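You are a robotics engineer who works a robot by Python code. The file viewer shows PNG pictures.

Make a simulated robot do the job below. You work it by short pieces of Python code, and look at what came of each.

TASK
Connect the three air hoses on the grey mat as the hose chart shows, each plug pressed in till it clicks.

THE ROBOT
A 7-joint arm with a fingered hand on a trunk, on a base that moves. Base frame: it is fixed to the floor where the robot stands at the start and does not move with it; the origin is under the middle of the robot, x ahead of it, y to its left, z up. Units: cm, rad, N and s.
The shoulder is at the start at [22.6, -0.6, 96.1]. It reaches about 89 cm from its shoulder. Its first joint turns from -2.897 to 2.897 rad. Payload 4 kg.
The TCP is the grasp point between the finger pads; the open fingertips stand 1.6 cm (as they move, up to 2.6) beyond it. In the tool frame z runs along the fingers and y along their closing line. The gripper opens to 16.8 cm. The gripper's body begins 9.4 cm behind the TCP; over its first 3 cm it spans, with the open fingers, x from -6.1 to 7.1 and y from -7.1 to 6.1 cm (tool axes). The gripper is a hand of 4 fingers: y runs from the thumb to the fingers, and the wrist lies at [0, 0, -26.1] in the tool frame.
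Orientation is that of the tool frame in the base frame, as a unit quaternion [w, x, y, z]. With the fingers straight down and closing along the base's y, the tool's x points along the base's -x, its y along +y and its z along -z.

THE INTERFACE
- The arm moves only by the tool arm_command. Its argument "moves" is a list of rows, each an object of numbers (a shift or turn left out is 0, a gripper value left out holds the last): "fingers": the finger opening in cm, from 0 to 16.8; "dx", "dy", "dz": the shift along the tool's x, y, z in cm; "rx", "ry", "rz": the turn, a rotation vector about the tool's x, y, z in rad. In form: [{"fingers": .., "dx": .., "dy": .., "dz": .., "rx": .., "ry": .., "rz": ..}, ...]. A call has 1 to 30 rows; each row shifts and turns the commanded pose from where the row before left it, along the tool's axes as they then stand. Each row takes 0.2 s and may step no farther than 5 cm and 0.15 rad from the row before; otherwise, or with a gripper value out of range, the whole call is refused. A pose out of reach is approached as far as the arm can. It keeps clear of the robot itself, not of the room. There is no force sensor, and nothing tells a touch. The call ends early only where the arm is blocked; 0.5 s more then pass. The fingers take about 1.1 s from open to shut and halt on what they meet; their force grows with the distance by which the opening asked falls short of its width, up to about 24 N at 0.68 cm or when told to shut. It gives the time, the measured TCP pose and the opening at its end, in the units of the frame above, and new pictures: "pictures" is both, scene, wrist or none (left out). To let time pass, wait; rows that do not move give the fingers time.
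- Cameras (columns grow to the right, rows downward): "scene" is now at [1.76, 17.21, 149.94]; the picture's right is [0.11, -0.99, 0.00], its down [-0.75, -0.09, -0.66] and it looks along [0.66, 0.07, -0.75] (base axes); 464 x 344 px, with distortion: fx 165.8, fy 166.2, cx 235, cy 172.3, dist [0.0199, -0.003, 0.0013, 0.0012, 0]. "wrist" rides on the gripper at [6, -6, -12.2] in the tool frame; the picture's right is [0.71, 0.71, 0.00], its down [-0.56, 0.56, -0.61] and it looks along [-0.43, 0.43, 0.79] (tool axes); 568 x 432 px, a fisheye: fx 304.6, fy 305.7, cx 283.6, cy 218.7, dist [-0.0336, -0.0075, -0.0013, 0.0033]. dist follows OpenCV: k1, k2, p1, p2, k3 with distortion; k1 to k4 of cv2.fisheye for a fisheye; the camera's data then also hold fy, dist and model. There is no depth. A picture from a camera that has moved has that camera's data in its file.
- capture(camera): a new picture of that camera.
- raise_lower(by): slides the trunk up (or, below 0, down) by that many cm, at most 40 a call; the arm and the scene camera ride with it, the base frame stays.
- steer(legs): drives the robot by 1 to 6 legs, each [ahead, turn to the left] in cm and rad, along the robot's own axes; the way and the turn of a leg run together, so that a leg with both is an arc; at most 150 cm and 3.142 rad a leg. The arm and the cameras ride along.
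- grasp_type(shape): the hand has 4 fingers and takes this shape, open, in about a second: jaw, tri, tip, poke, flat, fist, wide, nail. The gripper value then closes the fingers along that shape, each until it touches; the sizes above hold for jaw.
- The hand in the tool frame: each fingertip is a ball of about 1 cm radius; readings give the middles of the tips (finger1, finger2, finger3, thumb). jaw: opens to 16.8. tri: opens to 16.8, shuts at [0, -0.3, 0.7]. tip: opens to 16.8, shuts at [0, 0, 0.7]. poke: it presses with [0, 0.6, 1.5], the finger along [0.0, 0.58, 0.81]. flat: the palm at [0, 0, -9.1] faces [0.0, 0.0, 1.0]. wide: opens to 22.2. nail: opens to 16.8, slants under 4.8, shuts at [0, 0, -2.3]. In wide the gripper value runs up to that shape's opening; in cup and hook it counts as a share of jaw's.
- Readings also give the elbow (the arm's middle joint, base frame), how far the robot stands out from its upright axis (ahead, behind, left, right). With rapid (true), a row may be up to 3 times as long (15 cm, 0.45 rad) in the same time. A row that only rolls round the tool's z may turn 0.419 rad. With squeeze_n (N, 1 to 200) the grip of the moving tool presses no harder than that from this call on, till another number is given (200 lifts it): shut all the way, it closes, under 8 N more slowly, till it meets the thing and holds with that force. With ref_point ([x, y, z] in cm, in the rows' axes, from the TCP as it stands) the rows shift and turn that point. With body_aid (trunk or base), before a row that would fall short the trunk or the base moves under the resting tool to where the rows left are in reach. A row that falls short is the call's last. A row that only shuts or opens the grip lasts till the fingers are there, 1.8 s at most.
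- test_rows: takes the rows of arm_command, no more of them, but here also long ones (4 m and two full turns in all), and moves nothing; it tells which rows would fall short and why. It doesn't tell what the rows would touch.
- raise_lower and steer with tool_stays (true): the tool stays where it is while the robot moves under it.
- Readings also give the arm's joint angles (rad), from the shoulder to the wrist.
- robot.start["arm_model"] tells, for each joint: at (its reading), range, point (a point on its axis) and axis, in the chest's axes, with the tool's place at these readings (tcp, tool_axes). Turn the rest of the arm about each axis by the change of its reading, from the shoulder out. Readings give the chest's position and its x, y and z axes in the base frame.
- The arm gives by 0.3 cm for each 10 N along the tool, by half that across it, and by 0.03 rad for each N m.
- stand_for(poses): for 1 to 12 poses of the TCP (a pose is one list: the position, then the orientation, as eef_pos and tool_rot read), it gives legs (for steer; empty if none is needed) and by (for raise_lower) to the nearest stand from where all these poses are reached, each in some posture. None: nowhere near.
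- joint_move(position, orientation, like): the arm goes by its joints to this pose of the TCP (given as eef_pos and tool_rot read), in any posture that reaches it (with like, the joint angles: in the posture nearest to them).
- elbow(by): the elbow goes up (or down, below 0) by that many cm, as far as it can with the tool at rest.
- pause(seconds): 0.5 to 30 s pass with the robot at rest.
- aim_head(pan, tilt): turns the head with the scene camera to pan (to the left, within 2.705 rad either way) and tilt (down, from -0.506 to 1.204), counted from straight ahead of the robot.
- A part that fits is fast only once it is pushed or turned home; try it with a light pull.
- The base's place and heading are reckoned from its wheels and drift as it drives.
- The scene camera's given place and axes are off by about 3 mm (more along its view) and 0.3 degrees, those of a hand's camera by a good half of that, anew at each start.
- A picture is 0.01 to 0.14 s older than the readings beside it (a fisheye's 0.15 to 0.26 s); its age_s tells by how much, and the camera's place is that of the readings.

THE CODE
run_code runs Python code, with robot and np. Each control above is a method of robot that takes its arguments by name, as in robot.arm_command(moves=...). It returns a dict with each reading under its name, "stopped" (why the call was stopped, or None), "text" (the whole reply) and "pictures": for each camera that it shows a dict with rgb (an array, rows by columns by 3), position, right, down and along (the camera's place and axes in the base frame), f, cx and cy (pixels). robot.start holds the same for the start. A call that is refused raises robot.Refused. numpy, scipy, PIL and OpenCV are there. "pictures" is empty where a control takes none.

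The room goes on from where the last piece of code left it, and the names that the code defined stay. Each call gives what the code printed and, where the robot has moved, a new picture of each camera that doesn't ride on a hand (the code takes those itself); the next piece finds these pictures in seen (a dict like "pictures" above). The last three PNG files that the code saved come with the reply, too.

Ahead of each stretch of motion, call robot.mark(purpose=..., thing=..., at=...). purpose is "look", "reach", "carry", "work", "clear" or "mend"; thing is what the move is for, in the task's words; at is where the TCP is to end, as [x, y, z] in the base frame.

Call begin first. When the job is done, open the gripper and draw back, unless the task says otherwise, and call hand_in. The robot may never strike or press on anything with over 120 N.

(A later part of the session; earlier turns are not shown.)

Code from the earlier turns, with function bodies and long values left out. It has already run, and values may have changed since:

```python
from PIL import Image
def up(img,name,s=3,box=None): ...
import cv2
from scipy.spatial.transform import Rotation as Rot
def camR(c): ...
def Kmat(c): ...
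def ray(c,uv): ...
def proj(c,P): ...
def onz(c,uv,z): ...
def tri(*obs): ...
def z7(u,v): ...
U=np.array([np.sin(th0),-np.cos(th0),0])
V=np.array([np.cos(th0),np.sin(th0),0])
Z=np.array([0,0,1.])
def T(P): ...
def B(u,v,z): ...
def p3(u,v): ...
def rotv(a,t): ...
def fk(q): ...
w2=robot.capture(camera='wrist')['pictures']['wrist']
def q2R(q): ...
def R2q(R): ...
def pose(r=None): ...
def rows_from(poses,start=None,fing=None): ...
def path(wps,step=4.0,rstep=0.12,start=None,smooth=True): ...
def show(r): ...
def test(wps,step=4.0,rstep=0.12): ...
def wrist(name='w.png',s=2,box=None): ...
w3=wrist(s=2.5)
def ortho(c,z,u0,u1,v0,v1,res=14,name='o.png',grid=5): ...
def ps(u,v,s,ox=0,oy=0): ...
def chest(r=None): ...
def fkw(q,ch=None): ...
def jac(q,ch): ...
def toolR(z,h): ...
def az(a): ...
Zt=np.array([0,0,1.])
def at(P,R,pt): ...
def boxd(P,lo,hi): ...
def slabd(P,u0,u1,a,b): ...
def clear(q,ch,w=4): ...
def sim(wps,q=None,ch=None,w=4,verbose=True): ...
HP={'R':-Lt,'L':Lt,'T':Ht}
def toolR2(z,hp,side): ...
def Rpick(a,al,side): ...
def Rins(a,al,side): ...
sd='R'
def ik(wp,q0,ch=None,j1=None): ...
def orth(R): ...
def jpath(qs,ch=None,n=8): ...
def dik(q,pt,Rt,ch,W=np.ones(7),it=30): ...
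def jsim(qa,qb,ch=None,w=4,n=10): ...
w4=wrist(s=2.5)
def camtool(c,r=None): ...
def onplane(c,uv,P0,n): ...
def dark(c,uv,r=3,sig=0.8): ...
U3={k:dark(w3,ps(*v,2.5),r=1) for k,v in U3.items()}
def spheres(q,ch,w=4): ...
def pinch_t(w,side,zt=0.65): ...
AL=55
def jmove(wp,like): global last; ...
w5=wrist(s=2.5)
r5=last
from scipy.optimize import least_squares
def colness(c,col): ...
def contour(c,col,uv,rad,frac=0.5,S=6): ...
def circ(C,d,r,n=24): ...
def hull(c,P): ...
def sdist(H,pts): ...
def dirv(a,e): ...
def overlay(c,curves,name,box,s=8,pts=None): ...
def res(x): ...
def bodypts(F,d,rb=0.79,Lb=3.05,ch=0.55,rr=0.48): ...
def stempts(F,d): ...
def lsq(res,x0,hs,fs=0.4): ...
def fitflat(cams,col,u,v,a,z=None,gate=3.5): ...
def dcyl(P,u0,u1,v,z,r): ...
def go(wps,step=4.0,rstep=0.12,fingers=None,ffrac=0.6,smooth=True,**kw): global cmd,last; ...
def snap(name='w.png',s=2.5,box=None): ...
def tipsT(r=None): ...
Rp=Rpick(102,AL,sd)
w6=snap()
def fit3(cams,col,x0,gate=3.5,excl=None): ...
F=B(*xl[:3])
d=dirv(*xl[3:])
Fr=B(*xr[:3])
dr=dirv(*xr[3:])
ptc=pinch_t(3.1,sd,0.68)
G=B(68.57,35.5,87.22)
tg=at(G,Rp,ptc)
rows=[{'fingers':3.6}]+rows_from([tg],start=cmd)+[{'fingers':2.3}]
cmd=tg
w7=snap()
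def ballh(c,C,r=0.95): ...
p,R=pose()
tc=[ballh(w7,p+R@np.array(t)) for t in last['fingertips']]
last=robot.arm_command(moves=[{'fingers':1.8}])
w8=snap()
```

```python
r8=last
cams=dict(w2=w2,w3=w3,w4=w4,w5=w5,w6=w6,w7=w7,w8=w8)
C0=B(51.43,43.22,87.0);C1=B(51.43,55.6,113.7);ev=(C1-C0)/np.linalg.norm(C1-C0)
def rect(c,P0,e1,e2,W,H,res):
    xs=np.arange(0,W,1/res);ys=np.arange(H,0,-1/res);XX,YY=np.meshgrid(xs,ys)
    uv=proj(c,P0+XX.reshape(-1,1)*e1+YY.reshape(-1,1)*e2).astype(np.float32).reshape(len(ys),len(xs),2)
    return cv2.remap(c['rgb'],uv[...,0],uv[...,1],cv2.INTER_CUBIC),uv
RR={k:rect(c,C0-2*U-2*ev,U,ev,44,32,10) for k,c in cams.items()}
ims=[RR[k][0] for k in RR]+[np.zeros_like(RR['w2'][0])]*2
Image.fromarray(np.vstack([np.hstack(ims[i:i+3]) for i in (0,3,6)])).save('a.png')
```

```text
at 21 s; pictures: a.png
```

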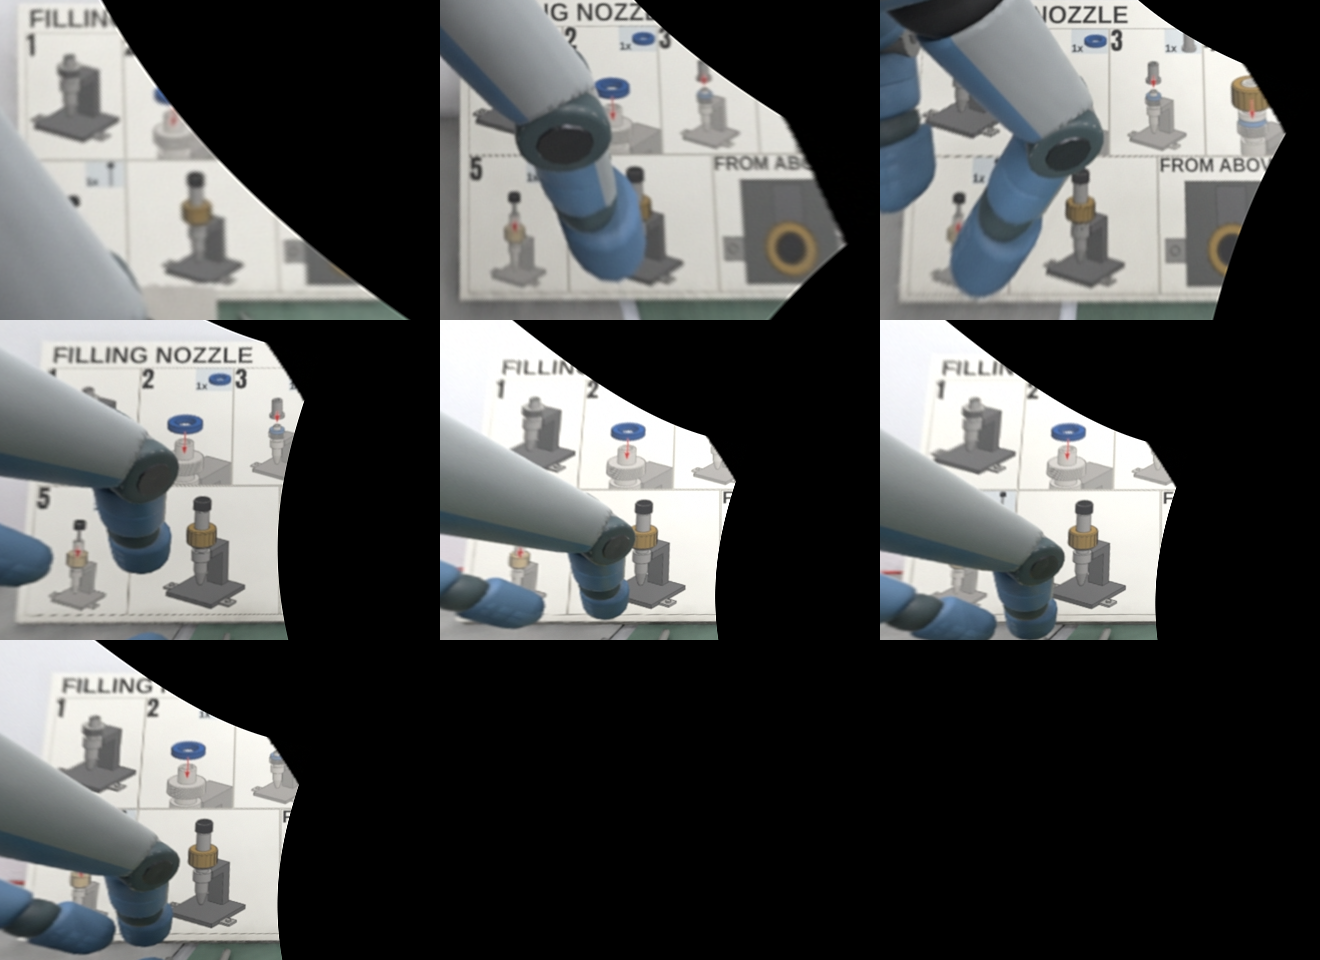

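```python
ev=V*0.5+Z*0.866
RR={k:rect(c,C0-2*U-2*ev,U,ev,44,34,10) for k,c in cams.items()}
def chartmask(im):
    f=im.astype(int);m=((f[...,2]-f[...,0]>12)|(f.sum(2)<40)).astype(np.uint8)
    return cv2.dilate(m,np.ones((3,3)))
G_={k:cv2.GaussianBlur(cv2.cvtColor(v[0],cv2.COLOR_RGB2GRAY).astype(np.float32),(0,0),1.5 if k in('w2','w3','w4') else 2.0) for k,v in RR.items()}
tracks=[]
for ref in ('w5','w8','w4'):
    cs=cv2.goodFeaturesToTrack(G_[ref],60,0.02,22,blockSize=9)[:,0].round().astype(int)
    for x,y in cs:
        h=15;s_=9
        if x<h+s_ or y<h+s_ or x>=440-h-s_ or y>=340-h-s_: continue
        if any(np.hypot(x-t['xy'][0],y-t['xy'][1])<18 for t in tracks): continue
        tp=G_[ref][y-h:y+h+1,x-h:x+h+1];t={'xy':(x,y),'o':{}}
        if (RR[ref][0][y-h:y+h+1,x-h:x+h+1].sum(2)<20).any() or np.percentile(tp,85)<170: continue
        for k in cams:
            m=cv2.matchTemplate(G_[k][y-h-s_:y+h+s_+1,x-h-s_:x+h+s_+1],tp,cv2.TM_CCOEFF_NORMED);j,i=np.unravel_index(m.argmax(),m.shape)
            if m.max()<0.97 or i in(0,2*s_) or j in(0,2*s_): continue
            dx=0.5*(m[j,i-1]-m[j,i+1])/(m[j,i-1]-2*m[j,i]+m[j,i+1]);dy=0.5*(m[j-1,i]-m[j+1,i])/(m[j-1,i]-2*m[j,i]+m[j+1,i])
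            P=C0-2*U-2*ev+U*(x+i-s_+dx)/10+ev*(34-(y+j-s_+dy)/10);t['o'][k]=proj(cams[k],P)
        if len(t['o'])>=3 and any(k in t['o'] for k in('w2','w3','w4')): tracks.append(t)
print(len(tracks),{k:sum(k in t['o'] for t in tracks) for k in cams})
for t in tracks:
    P,e=tri(*[(cams[k],uv) for k,uv in t['o'].items()]);t['P']=P;print(t['xy'],list(t['o']),T(P),np.abs(e).max())
ims=[RR[k][0].copy() for k in RR]+[np.zeros_like(RR['w2'][0])]*2
for im,k in zip(ims,RR):
    for t in tracks:
        if k in t['o']: cv2.circle(im,tuple(map(int,t['xy'])),3,(255,0,255))
Image.fromarray(np.vstack([np.hstack(ims[i:i+3]) for i in (0,3,6)])).save('a.png')
```

```text
33 {'w2': 20, 'w3': 19, 'w4': 17, 'w5': 23, 'w6': 20, 'w7': 22, 'w8': 22}
(np.int64(242), np.int64(287)) ['w2', 'w3', 'w4', 'w5', 'w6', 'w7', 'w8'] [73.67 44.91 89.9 ] 0.8
(np.int64(69), np.int64(222)) ['w3', 'w4', 'w5'] [56.65 47.99 95.6 ] 1.0
(np.int64(202), np.int64(62)) ['w3', 'w4', 'w5'] [ 69.83  55.73 109.24] 1.6
(np.int64(203), np.int64(197)) ['w2', 'w3', 'w5', 'w6', 'w7', 'w8'] [69.85 49.33 97.68] 1.0
(np.int64(68), np.int64(38)) ['w2', 'w5', 'w6', 'w7', 'w8'] [ 56.75  56.93 111.21] 1.7
(np.int64(224), np.int64(242)) ['w2', 'w3', 'w4', 'w5', 'w6', 'w7', 'w8'] [71.91 47.11 93.79] 0.8
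(np.int64(167), np.int64(294)) ['w2', 'w4', 'w5'] [66.29 44.42 89.47] 1.3
(np.int64(29), np.int64(25)) ['w2', 'w5', 'w6', 'w7', 'w8'] [ 52.98  57.52 112.29] 1.7
(np.int64(191), np.int64(118)) ['w3', 'w5', 'w6', 'w7', 'w8'] [ 68.68  53.2  104.45] 1.1
(np.int64(51), np.int64(296)) ['w3', 'w4', 'w5'] [54.77 44.38 89.25] 0.9
(np.int64(189), np.int64(274)) ['w2', 'w4', 'w5', 'w8'] [68.45 45.44 91.13] 1.0
(np.int64(251), np.int64(160)) ['w3', 'w4', 'w5', 'w6', 'w7', 'w8'] [ 74.63  51.11 100.83] 0.9
(np.int64(226), np.int64(179)) ['w3', 'w5', 'w6', 'w7', 'w8'] [72.11 50.25 99.22] 0.9
(np.int64(187), np.int64(248)) ['w2', 'w4', 'w5'] [68.28 46.65 93.4 ] 1.0
(np.int64(225), np.int64(157)) ['w3', 'w5', 'w6', 'w7', 'w8'] [ 72.01  51.32 101.1 ] 0.8
(np.int64(187), np.int64(219)) ['w2', 'w5', 'w7', 'w8'] [68.27 48.2  95.81] 1.0
(np.int64(89), np.int64(265)) ['w3', 'w5', 'w6'] [58.54 45.92 91.83] 1.1
(np.int64(209), np.int64(307)) ['w3', 'w4', 'w5', 'w6', 'w7', 'w8'] [70.38 43.87 88.21] 1.1
(np.int64(194), np.int64(176)) ['w3', 'w5', 'w6', 'w7', 'w8'] [68.96 50.38 99.49] 1.1
(np.int64(228), np.int64(77)) ['w3', 'w4', 'w5'] [ 72.36  55.02 107.96] 1.4
(np.int64(119), np.int64(140)) ['w2', 'w6', 'w7', 'w8'] [ 61.41  52.08 102.6 ] 0.5
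(np.int64(30), np.int64(52)) ['w2', 'w6', 'w7', 'w8'] [ 52.63  56.38 110.16] 0.3
(np.int64(99), np.int64(90)) ['w2', 'w6', 'w7', 'w8'] [ 59.43  54.55 106.9 ] 0.4
(np.int64(63), np.int64(89)) ['w2', 'w6', 'w7', 'w8'] [ 55.88  54.58 106.99] 0.4
(np.int64(61), np.int64(125)) ['w2', 'w4', 'w7', 'w8'] [ 55.72  52.75 103.87] 0.5
(np.int64(161), np.int64(179)) ['w2', 'w6', 'w7', 'w8'] [65.59 50.21 99.24] 0.4
(np.int64(160), np.int64(153)) ['w2', 'w6', 'w7', 'w8'] [ 65.5   51.44 101.48] 0.5
(np.int64(196), np.int64(150)) ['w3', 'w5', 'w6', 'w7', 'w8'] [ 69.03  51.65 101.74] 1.1
(np.int64(310), np.int64(304)) ['w2', 'w3', 'w4'] [80.37 43.99 88.75] 0.5
(np.int64(288), np.int64(283)) ['w2', 'w3', 'w4'] [78.18 45.05 90.51] 0.5
(np.int64(85), np.int64(164)) ['w2', 'w4', 'w7'] [ 57.99  50.95 100.71] 0.4
(np.int64(209), np.int64(220)) ['w2', 'w3', 'w4', 'w5', 'w6', 'w7', 'w8'] [70.32 48.23 95.83] 1.0
(np.int64(273), np.int64(135)) ['w3', 'w4', 'w5'] [ 76.65  52.38 103.29] 1.0
at 21 s; pictures: a.png
```

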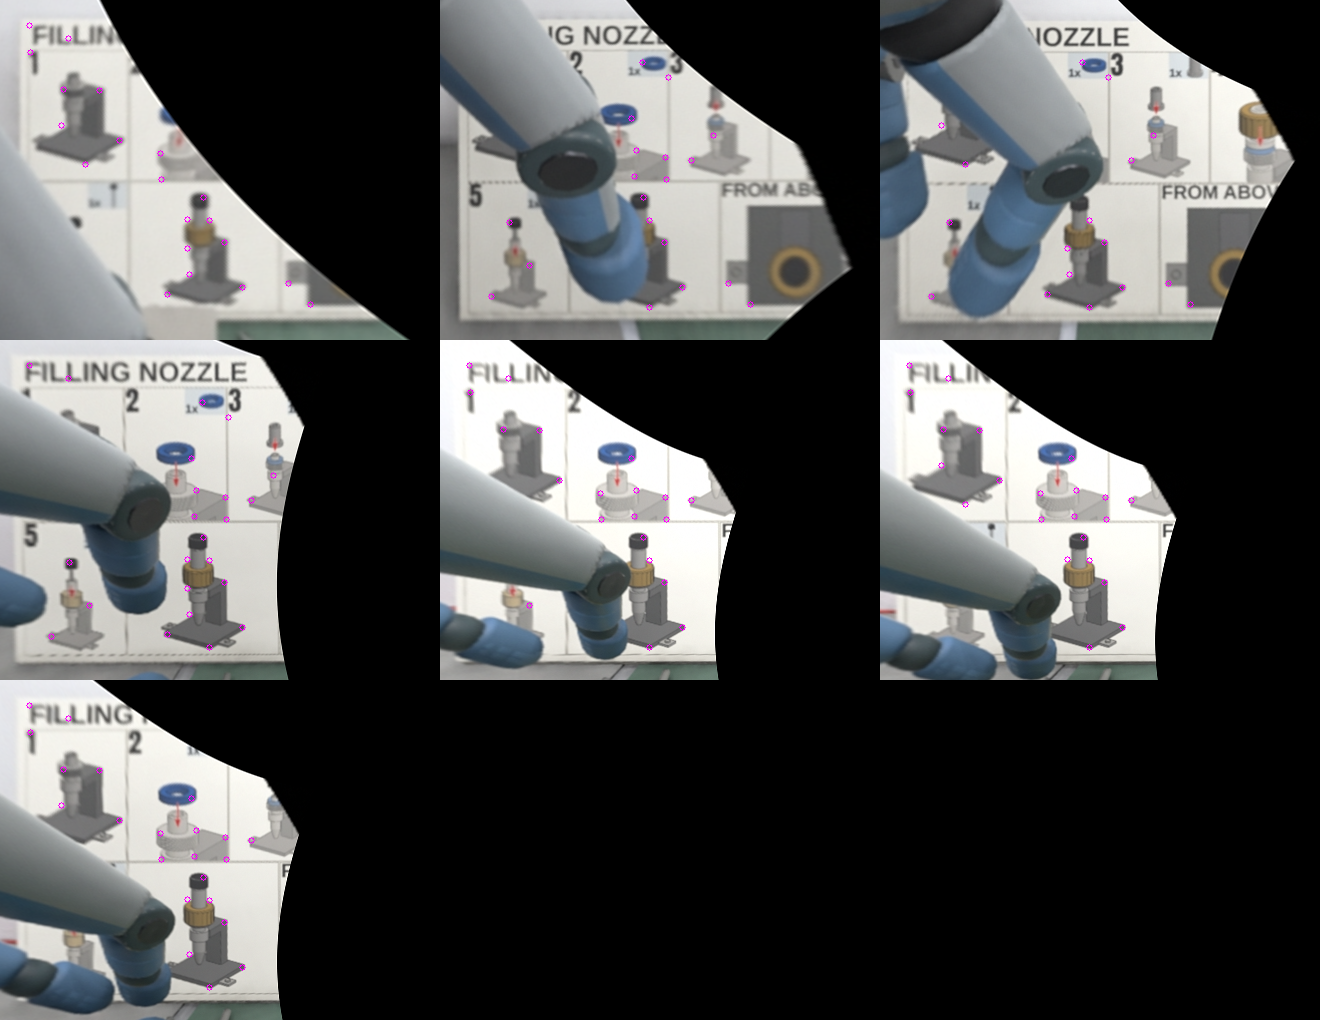

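```python
def adj(c,x):
    Rc=orth(camR(c));R2=Rc@Rot.from_rotvec(x[3:6]).as_matrix();d=dict(c)
    d['position']=c['position']+Rc@x[:3];d['right'],d['down'],d['along']=R2.T;return d
extra=[{'o':{'w3':U3['PULL'],'w4':np.array(ps(783,344,2.5)),'w5':np.array(ps(332,476,12,280,240))}}]
for n,b in dict(PUSH=(868,539),B2=(947,649),B1=(959,686)).items(): extra.append({'o':{'w3':U3[n],'w4':dark(w4,ps(*b,2.5),r=1)}})
def BA(cams,trk,sp=0.06,sr=0.0012):
    ks=list(cams);n=len(ks)
    P0=np.array([tri(*[(cams[k],uv) for k,uv in t['o'].items()])[0] for t in trk])
    idx={k:[i for i,t in enumerate(trk) if k in t['o']] for k in ks};uvs={k:np.array([trk[i]['o'][k] for i in idx[k]]) for k in ks}
    def res(x):
        e=x[:6];pv=x[6:6+6*n].reshape(n,6);P=P0+x[6+6*n:].reshape(-1,3)
        out=[e/np.array([.15]*3+[.003]*3),(pv/np.array([sp]*3+[sr]*3)).ravel()]
        for j,k in enumerate(ks):
            if idx[k]: out.append(((proj(adj(cams[k],e+pv[j]),P[idx[k]])-uvs[k])/0.25).ravel())
        return np.concatenate(out)
    s_=least_squares(res,np.zeros(6+6*n+3*len(trk)),loss='soft_l1',f_scale=2,x_scale='jac')
    cov=np.linalg.inv(s_.jac.T@s_.jac);x=s_.x
    print('ext',x[:3],x[3:6]*1000,'sd',np.sqrt(np.diag(cov))[:3],np.sqrt(np.diag(cov))[3:6]*1000,'px',np.std(s_.fun[6+6*n:])*.25)
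    pv=x[6:6+6*n].reshape(n,6)
    for k,v in zip(ks,pv):print(k,v[:3],v[3:]*1000)
    return x[:6],{k:adj(cams[k],x[:6]+pv[j]) for j,k in enumerate(ks)},P0+x[6+6*n:].reshape(-1,3)
EXT,CC,PP=BA(cams,tracks+extra)
print([T(p) for p in PP[-4:]])
xr,_=fit3([CC[k] for k in('w4','w5','w6','w7','w8')],'y',[73.07,38.25,87.17,97,0])
xl,ob=fit3([CC['w4'],CC['w6'],CC['w3']],'y',[68.16,37.55,87.1,97,0],excl={id(CC['w6']):lambda p:(p[:,1]-168)>0.36*(p[:,0]-305)+2})
print('right tip',T(tri((CC['w4'],ps(542,128,2.5)),(CC['w5'],ps(158,213,10,315,45)),(CC['w6'],ps(538,95,6,190,60)),(CC['w7'],ps(320,85,7,220,60)))[0]))
# the mat's edge: green mat's left edge seen from above (w4) and from the side
ortho(CC['w4'],86.3,64,76,34,45,res=50,name='o1.png',grid=1);ortho(CC['w6'],86.3,64,76,34,45,res=50,name='o2.png',grid=1)
Image.fromarray(np.hstack([np.array(Image.open('o1.png')),np.array(Image.open('o2.png'))])).save('a.png')
```

```text
ext [ 0.02 -0.07 -0.02] [ 0.17 -1.03  3.42] sd [0.09 0.09 0.14] [1.66 1.44 2.18] px 0.09531412386696324
w2 [0.02 0.01 0.01] [ 0.04  0.51 -0.31]
w3 [-0.01 -0.06 -0.01] [-0.43 -0.25  1.33]
w4 [-0.01  0.04 -0.03] [ 1.08 -0.28 -0.27]
w5 [-0.05 -0.07  0.07] [0.83 0.31 3.88]
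w6 [ 0.   -0.02  0.01] [-0.33 -0.26 -1.17]
w7 [-0.02  0.02  0.02] [-0.46  0.13 -0.62]
w8 [ 0.09  0.06 -0.08] [-0.59 -0.32 -0.52]
[array([57.33, 34.43, 91.41]), array([43.38, 34.46, 91.45]), array([31.38, 32.06, 91.52]), array([27.06, 32.05, 91.59])]
fit [73.11 38.23 87.13 98.11 -5.51] res 0.32142989434398883 1156
fit [ 68.17  37.45  86.93 101.22  -4.78] res 0.17727211996408276 372
right tip [73.03 41.03 87.41]
at 21 s; pictures: o1.png, o2.png, a.png
```

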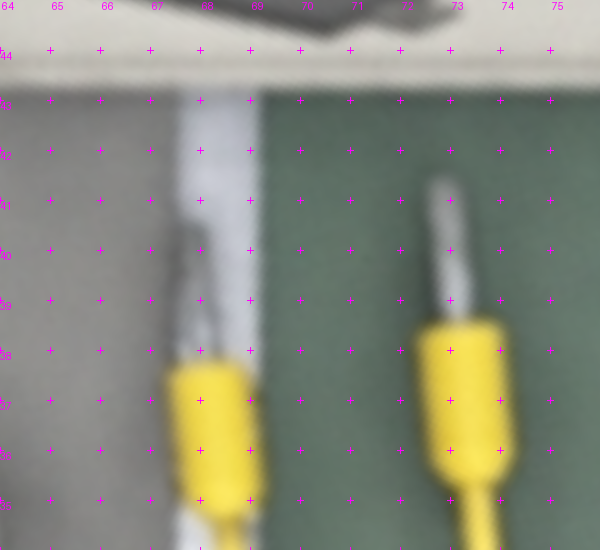

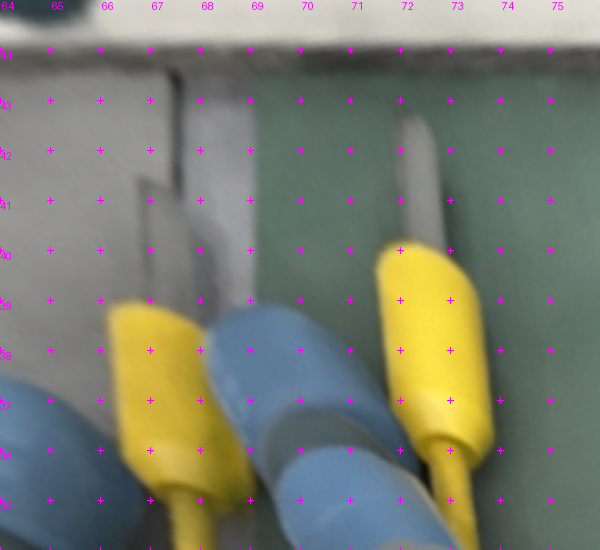

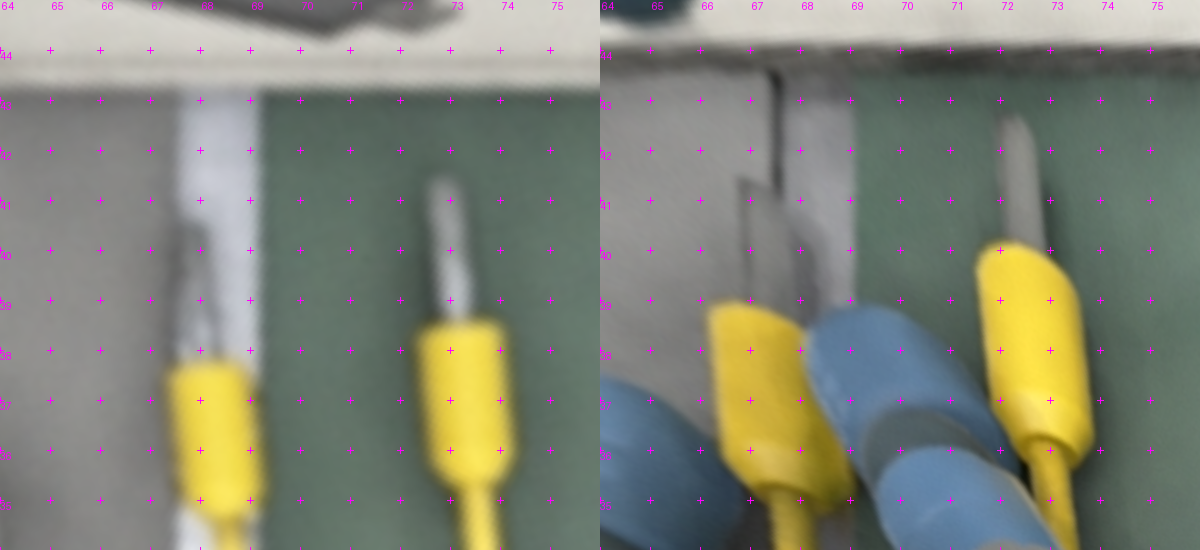

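```python
ZT=86.5
def pinch_t(w,side,zt=0.68): return -(w/2+.9)/2**.5*HP[side]+zt*Zt
def cap(name='w.png',s=2.5,box=None):
    c=snap(name,s,box);return adj(c,EXT)
x=fitflat([CC['w4']],'y',73.1,38.3,96,z=87.3)
Fp=B(x[0],x[1],87.3);dp=az(x[2]);Rp=Rpick(96.5,AL,sd)
G=Fp-1.8*dp
robot.mark(purpose='mend',thing='yellow hose, first plug',at=list(map(float,at(G,Rp,pinch_t(2.7,sd))[0])))
go([at(G+2.4*Z-0.5*U,Rp,pinch_t(4.0,sd)),at(G+0.15*Z,Rp,pinch_t(4.0,sd))],step=1.6,fingers=4.0,ffrac=0.3,smooth=False)
print(tipsT())
w9=cap()
p,R=pose()
overlay(w9,[hull(w9,bodypts(Fp,dp)),hull(w9,stempts(Fp,dp))]+[ballh(w9,p+R@np.array(t),.9) for t in last['fingertips']],'a.png',(220,100,400,280),7);
```

```text
flat fit [73.19 38.21 95.7 ] res 0.0895676565178988 109
t 23.1 stopped None tcp [83.98 19.1  89.56] T [73.3  37.01 89.56] w 3.92 q [1.138, -1.218, 0.593, 2.206, -0.028, -0.62, -2.391] elbowT [ 77.29   2.82 130.53] trunk [-58.8, 0.2]
  errT [ 0.   -0.02  0.04] [-1. -1.  4.] tips [[2.85, -0.06, 0.66], [0.01, 2.98, 0.62], [-3.01, 0.0, 0.65], [0.04, -2.91, 0.79]]
[[75.41 36.67 87.57]
 [71.3  36.07 87.47]
 [70.98 38.5  90.93]
 [75.15 39.06 90.77]]
at 23 s; pictures: scene, w.png, a.png
```

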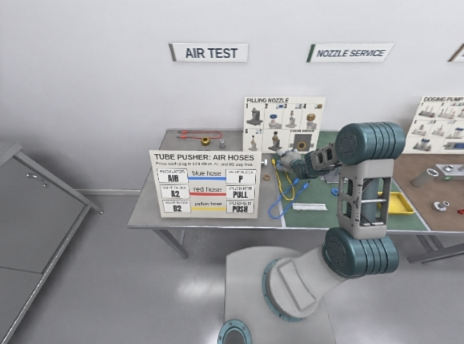

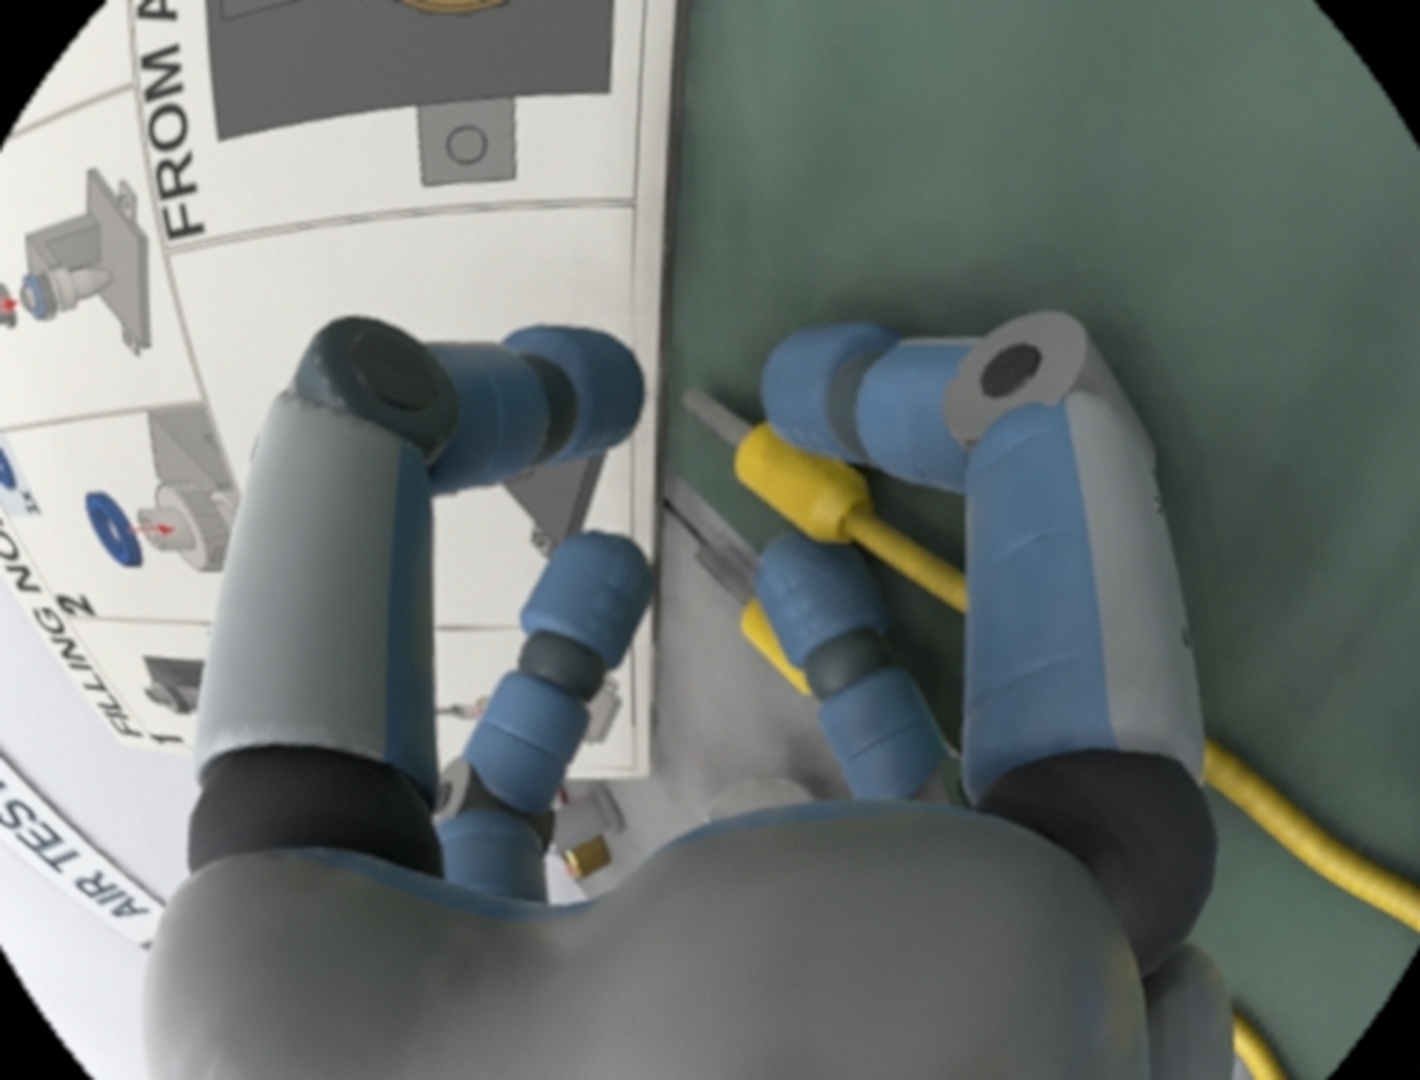

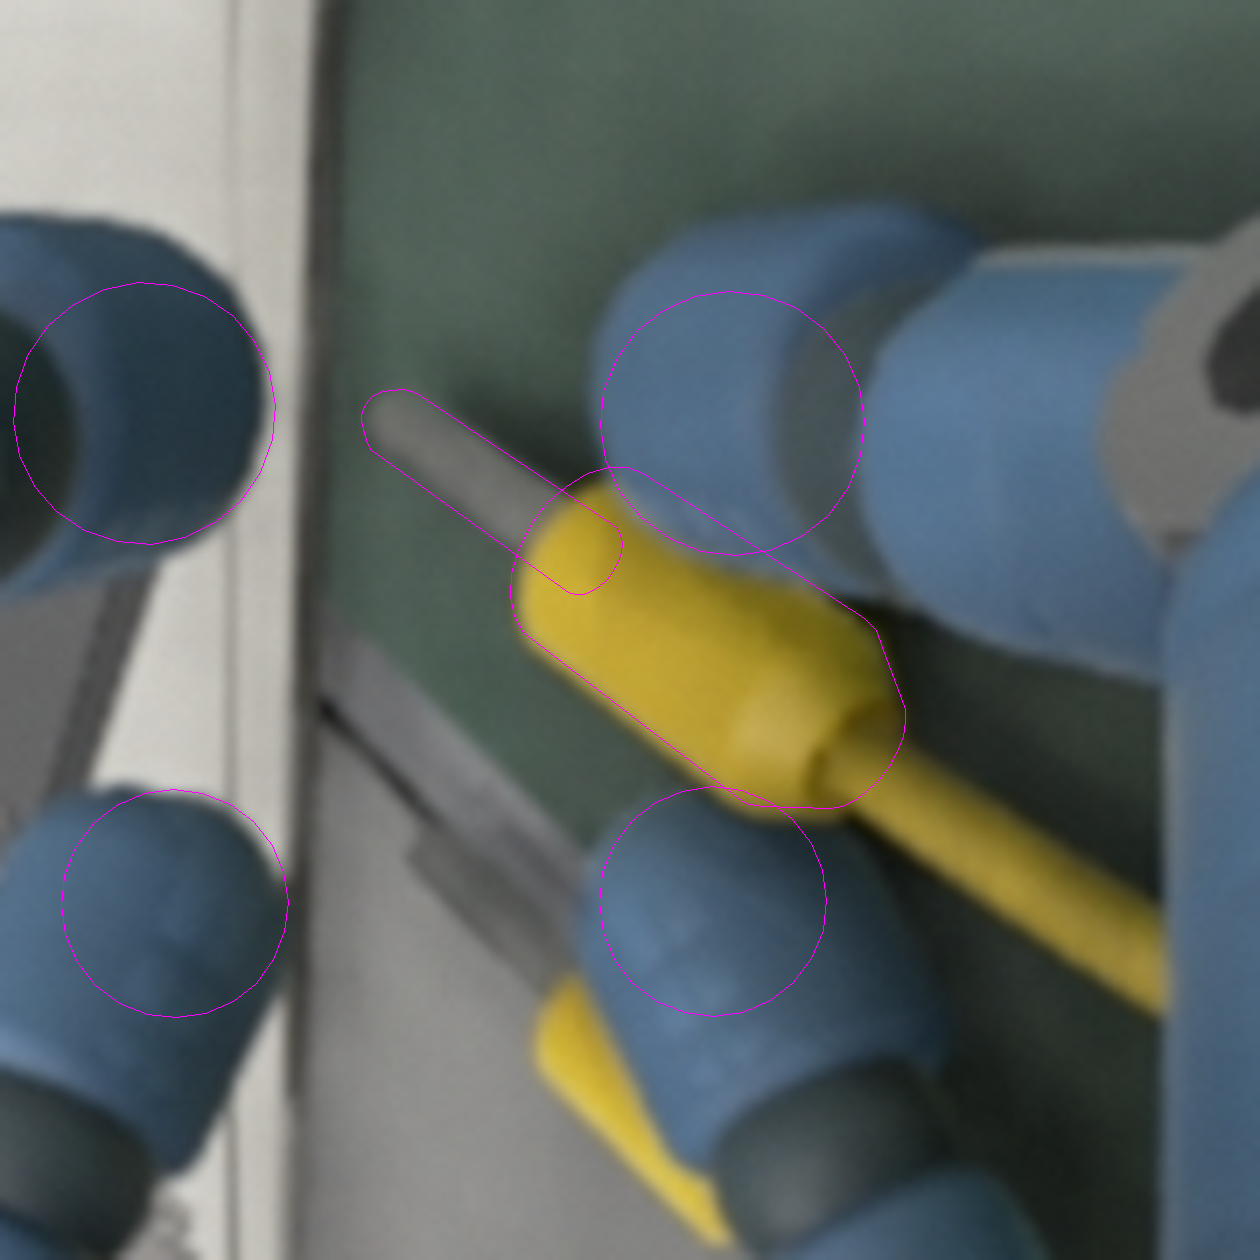

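```python
tg=at(G+0.0*Z,Rp,pinch_t(2.7,sd))
last=robot.arm_command(moves=[{'fingers':3.3}]+rows_from([tg],start=cmd)+[{}],squeeze_n=8);cmd=tg;show(last);print(last['fingertips']);print(tipsT(),T(tg[0]))
last=robot.arm_command(moves=[{'fingers':2.0},{}]);show(last);print(last['fingertips']);print(tipsT())
w10=cap()
p,R=pose()
overlay(w10,[hull(w10,bodypts(Fp,dp)),hull(w10,stempts(Fp,dp))]+[ballh(w10,p+R@np.array(t),.9) for t in last['fingertips']],'a.png',(220,100,400,280),7);
```

```text
t 24.9 stopped None tcp [83.73 19.06 89.12] T [73.24 36.77 89.12] w 3.29 q [1.14, -1.22, 0.607, 2.211, -0.031, -0.639, -2.393] elbowT [ 77.14   3.13 130.19] trunk [-58.8, 0.2]
[[2.53, -0.04, 0.63], [-0.04, 2.47, 0.56], [-2.61, 0.02, 0.58], [0.02, -2.6, 0.71]]
[[75.11 36.49 87.32]
 [71.55 36.03 87.39]
 [71.21 38.06 90.28]
 [74.88 38.6  90.21]] [73.33 36.77 88.99]
t 30.2 stopped None tcp [83.7  19.02 89.03] T [73.27 36.72 89.03] w 2.65 q [1.14, -1.22, 0.609, 2.211, -0.03, -0.641, -2.393] elbowT [ 77.11   3.34 129.71] trunk [-58.8, 0.2]
[[2.09, 0.03, 0.54], [-0.05, 2.03, 0.62], [-1.15, -0.02, 0.21], [-0.05, -1.53, 0.29]]
[[74.77 36.48 87.49]
 [71.84 36.26 87.53]
 [72.4  37.27 89.59]
 [74.2  37.72 89.78]]
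at 31 s; pictures: scene, w.png, a.png
```

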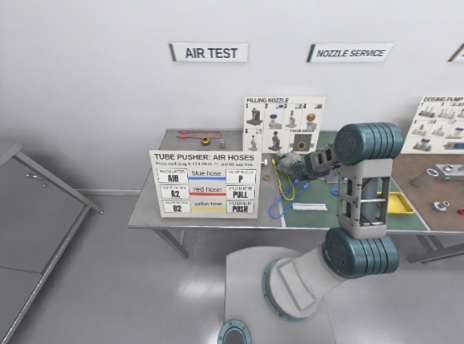

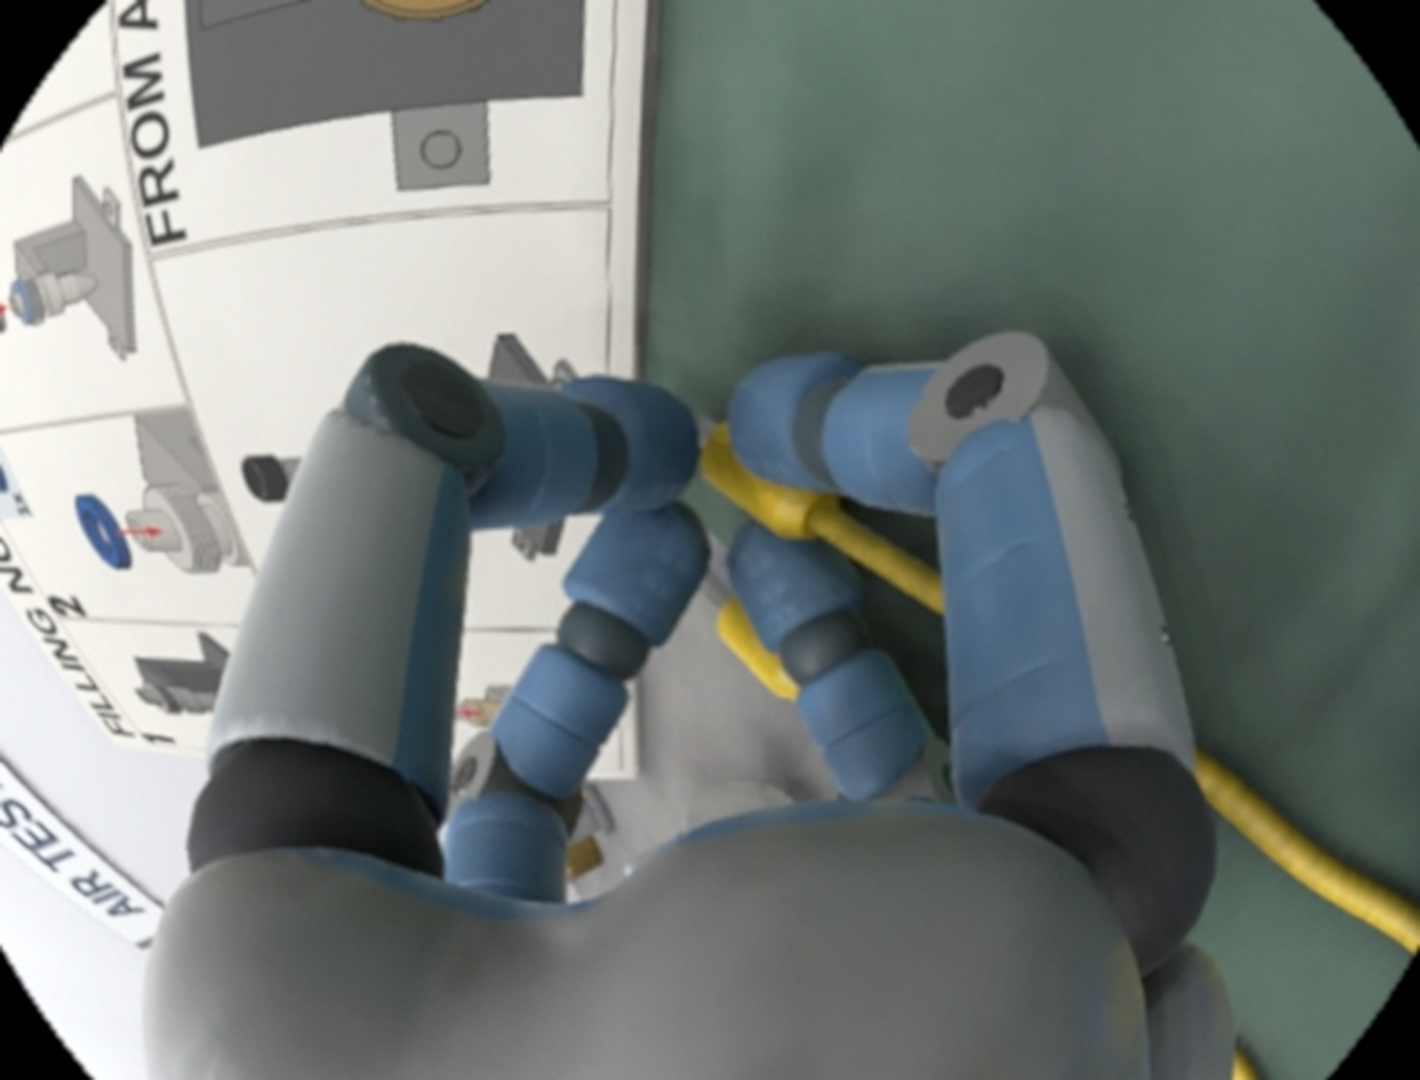

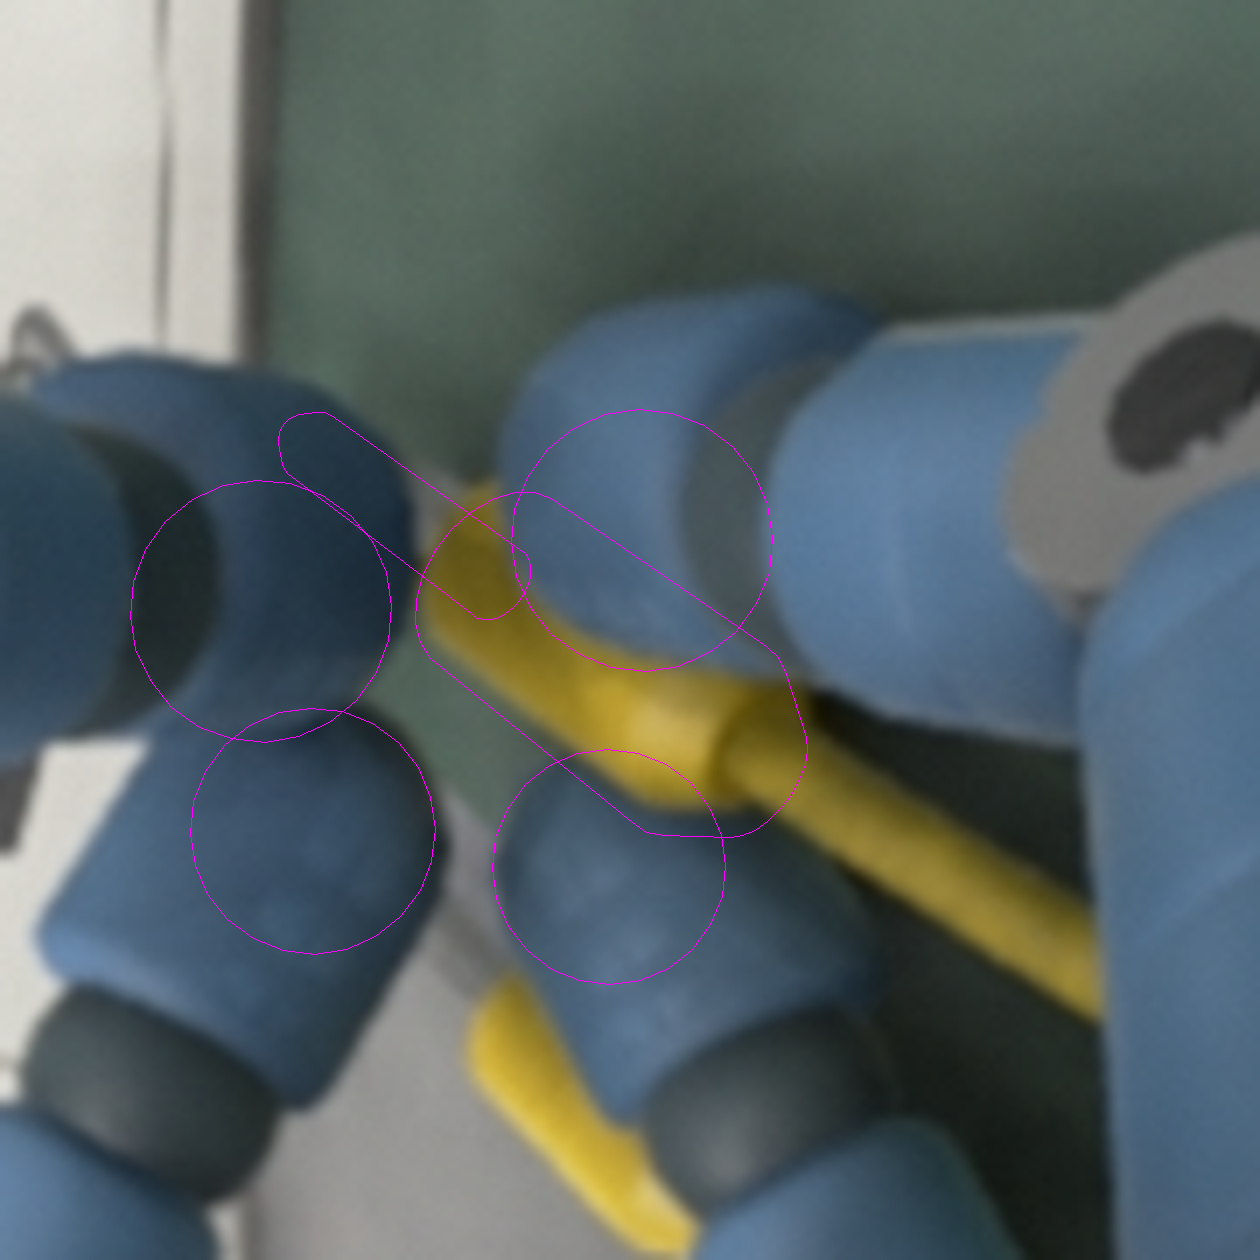

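```python
robot.mark(purpose='carry',thing='yellow hose, first plug',at=list(map(float,B(45,35,97))))
go([(cmd[0]+3.0*Z-0.5*V,cmd[1])],step=1.2)
w11=cap()
up(w11['rgb'],'a.png',7,(220,100,400,280))
```

```text
t 32.0 stopped None tcp [83.26 18.8  91.95] T [73.31 36.23 91.95] w 2.65 q [1.147, -1.23, 0.494, 2.253, -0.024, -0.564, -2.386] elbowT [ 77.05   0.61 131.79] trunk [-58.8, 0.2]
  errT [-0.02 -0.04 -0.04] [-1. -1.  3.] tips [[2.09, 0.03, 0.54], [-0.05, 2.03, 0.62], [-1.15, -0.02, 0.21], [-0.05, -1.53, 0.29]]
at 33 s; pictures: scene, w.png, a.png
```

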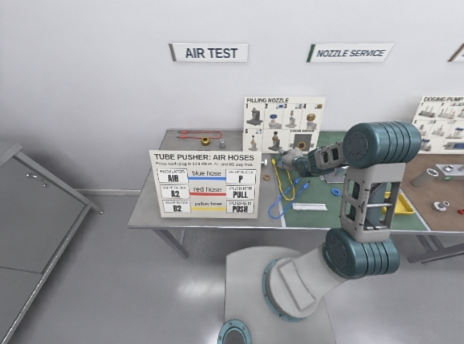

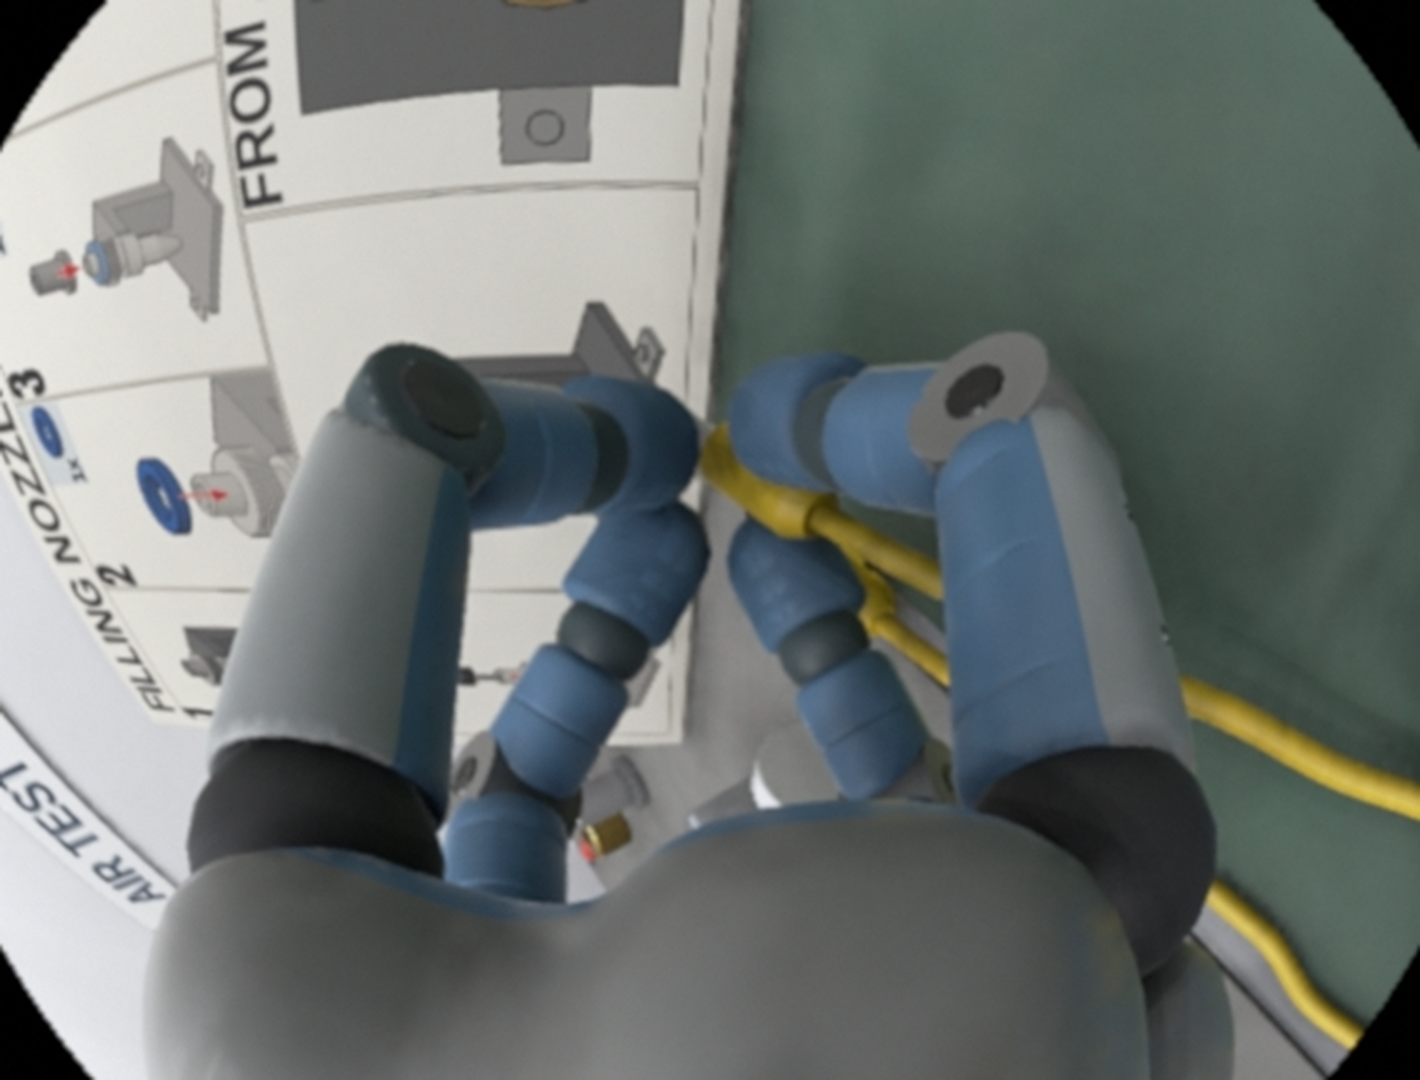

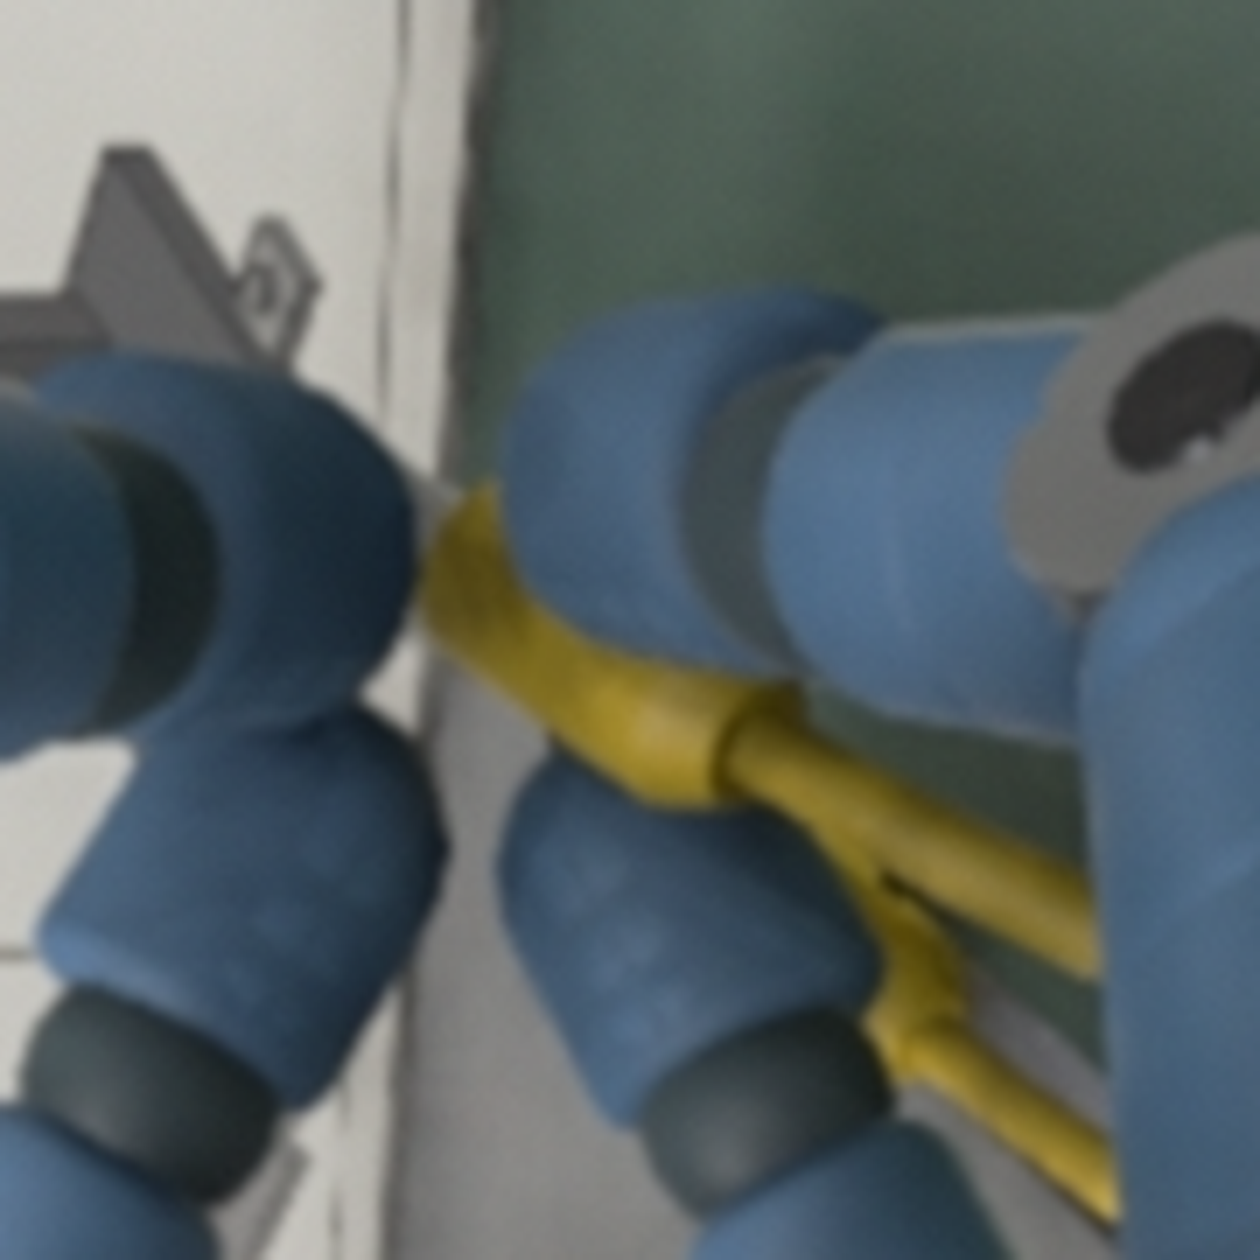

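```python
CT0=dict(w11);CT0['position']=np.array([6,-6,-12.2]);
def camtool_nom():
    acc=[]
    for c,r_ in ((w5,r5),(w8,r8)):
        t=camtool(c,r_);acc.append(camR(t))
    c=dict(w5);Rn=orth(np.array([[0.7071,0.7071,0],[-0.558,0.558,-0.6142],[-0.4343,0.4343,0.7891]]).T)
    print(np.round(Rot.from_matrix(Rn.T@orth(sum(acc))).as_rotvec()*1000,1))
    c['position']=np.array([6,-6,-12.2]);c['right'],c['down'],c['along']=Rn.T;return adj(c,EXT)
CT=camtool_nom()
def ct(c): d=dict(CT);d['rgb']=c['rgb'];return d
def toolpose(c):
    "tool pose that goes with a corrected wrist picture"
    R=camR(c)@camR(CT).T;return c['position']-R@CT['position'],R
for c in (w9,w10,w11): print(T(toolpose(c)[0]))
def plug_t(x,side):
    "x: h, l, z of the front face's middle; pitch alpha, skew (deg)"
    hp=HP[side];l=np.cross(Zt,hp);a,s_=np.radians(x[3:5])
    return x[0]*hp+x[1]*l+x[2]*Zt,np.cos(s_)*(np.cos(a)*hp+np.sin(a)*Zt)+np.sin(s_)*l
def to_x(F,d,side):
    hp=HP[side];l=np.cross(Zt,hp);return np.array([F@hp,F@l,F@Zt,np.degrees(np.arctan2(d@Zt,d@hp)),np.degrees(np.arcsin(d@l))])
p,R=toolpose(w9);x9=to_x(R.T@(Fp-p),R.T@dp,sd);print(x9)
p,R=toolpose(w10);x10=to_x(R.T@(Fp-p),R.T@dp,sd);print(x10)
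sc=robot.capture(camera='scene')['pictures']['scene'];up(sc['rgb'],'s.png',10,(250,130,340,230))
up(w11['rgb'],'a.png',16,(265,155,350,230))
```

```text
[-1.8  0.3 -0.3]
[73.31 36.96 89.55]
[73.48 36.69 88.86]
[73.41 36.16 91.85]
[-1.12  0.02  2.32 55.06  1.08]
[-0.39 -0.11  2.16 54.95  1.1 ]
at 35 s; pictures: s.png, a.png
```

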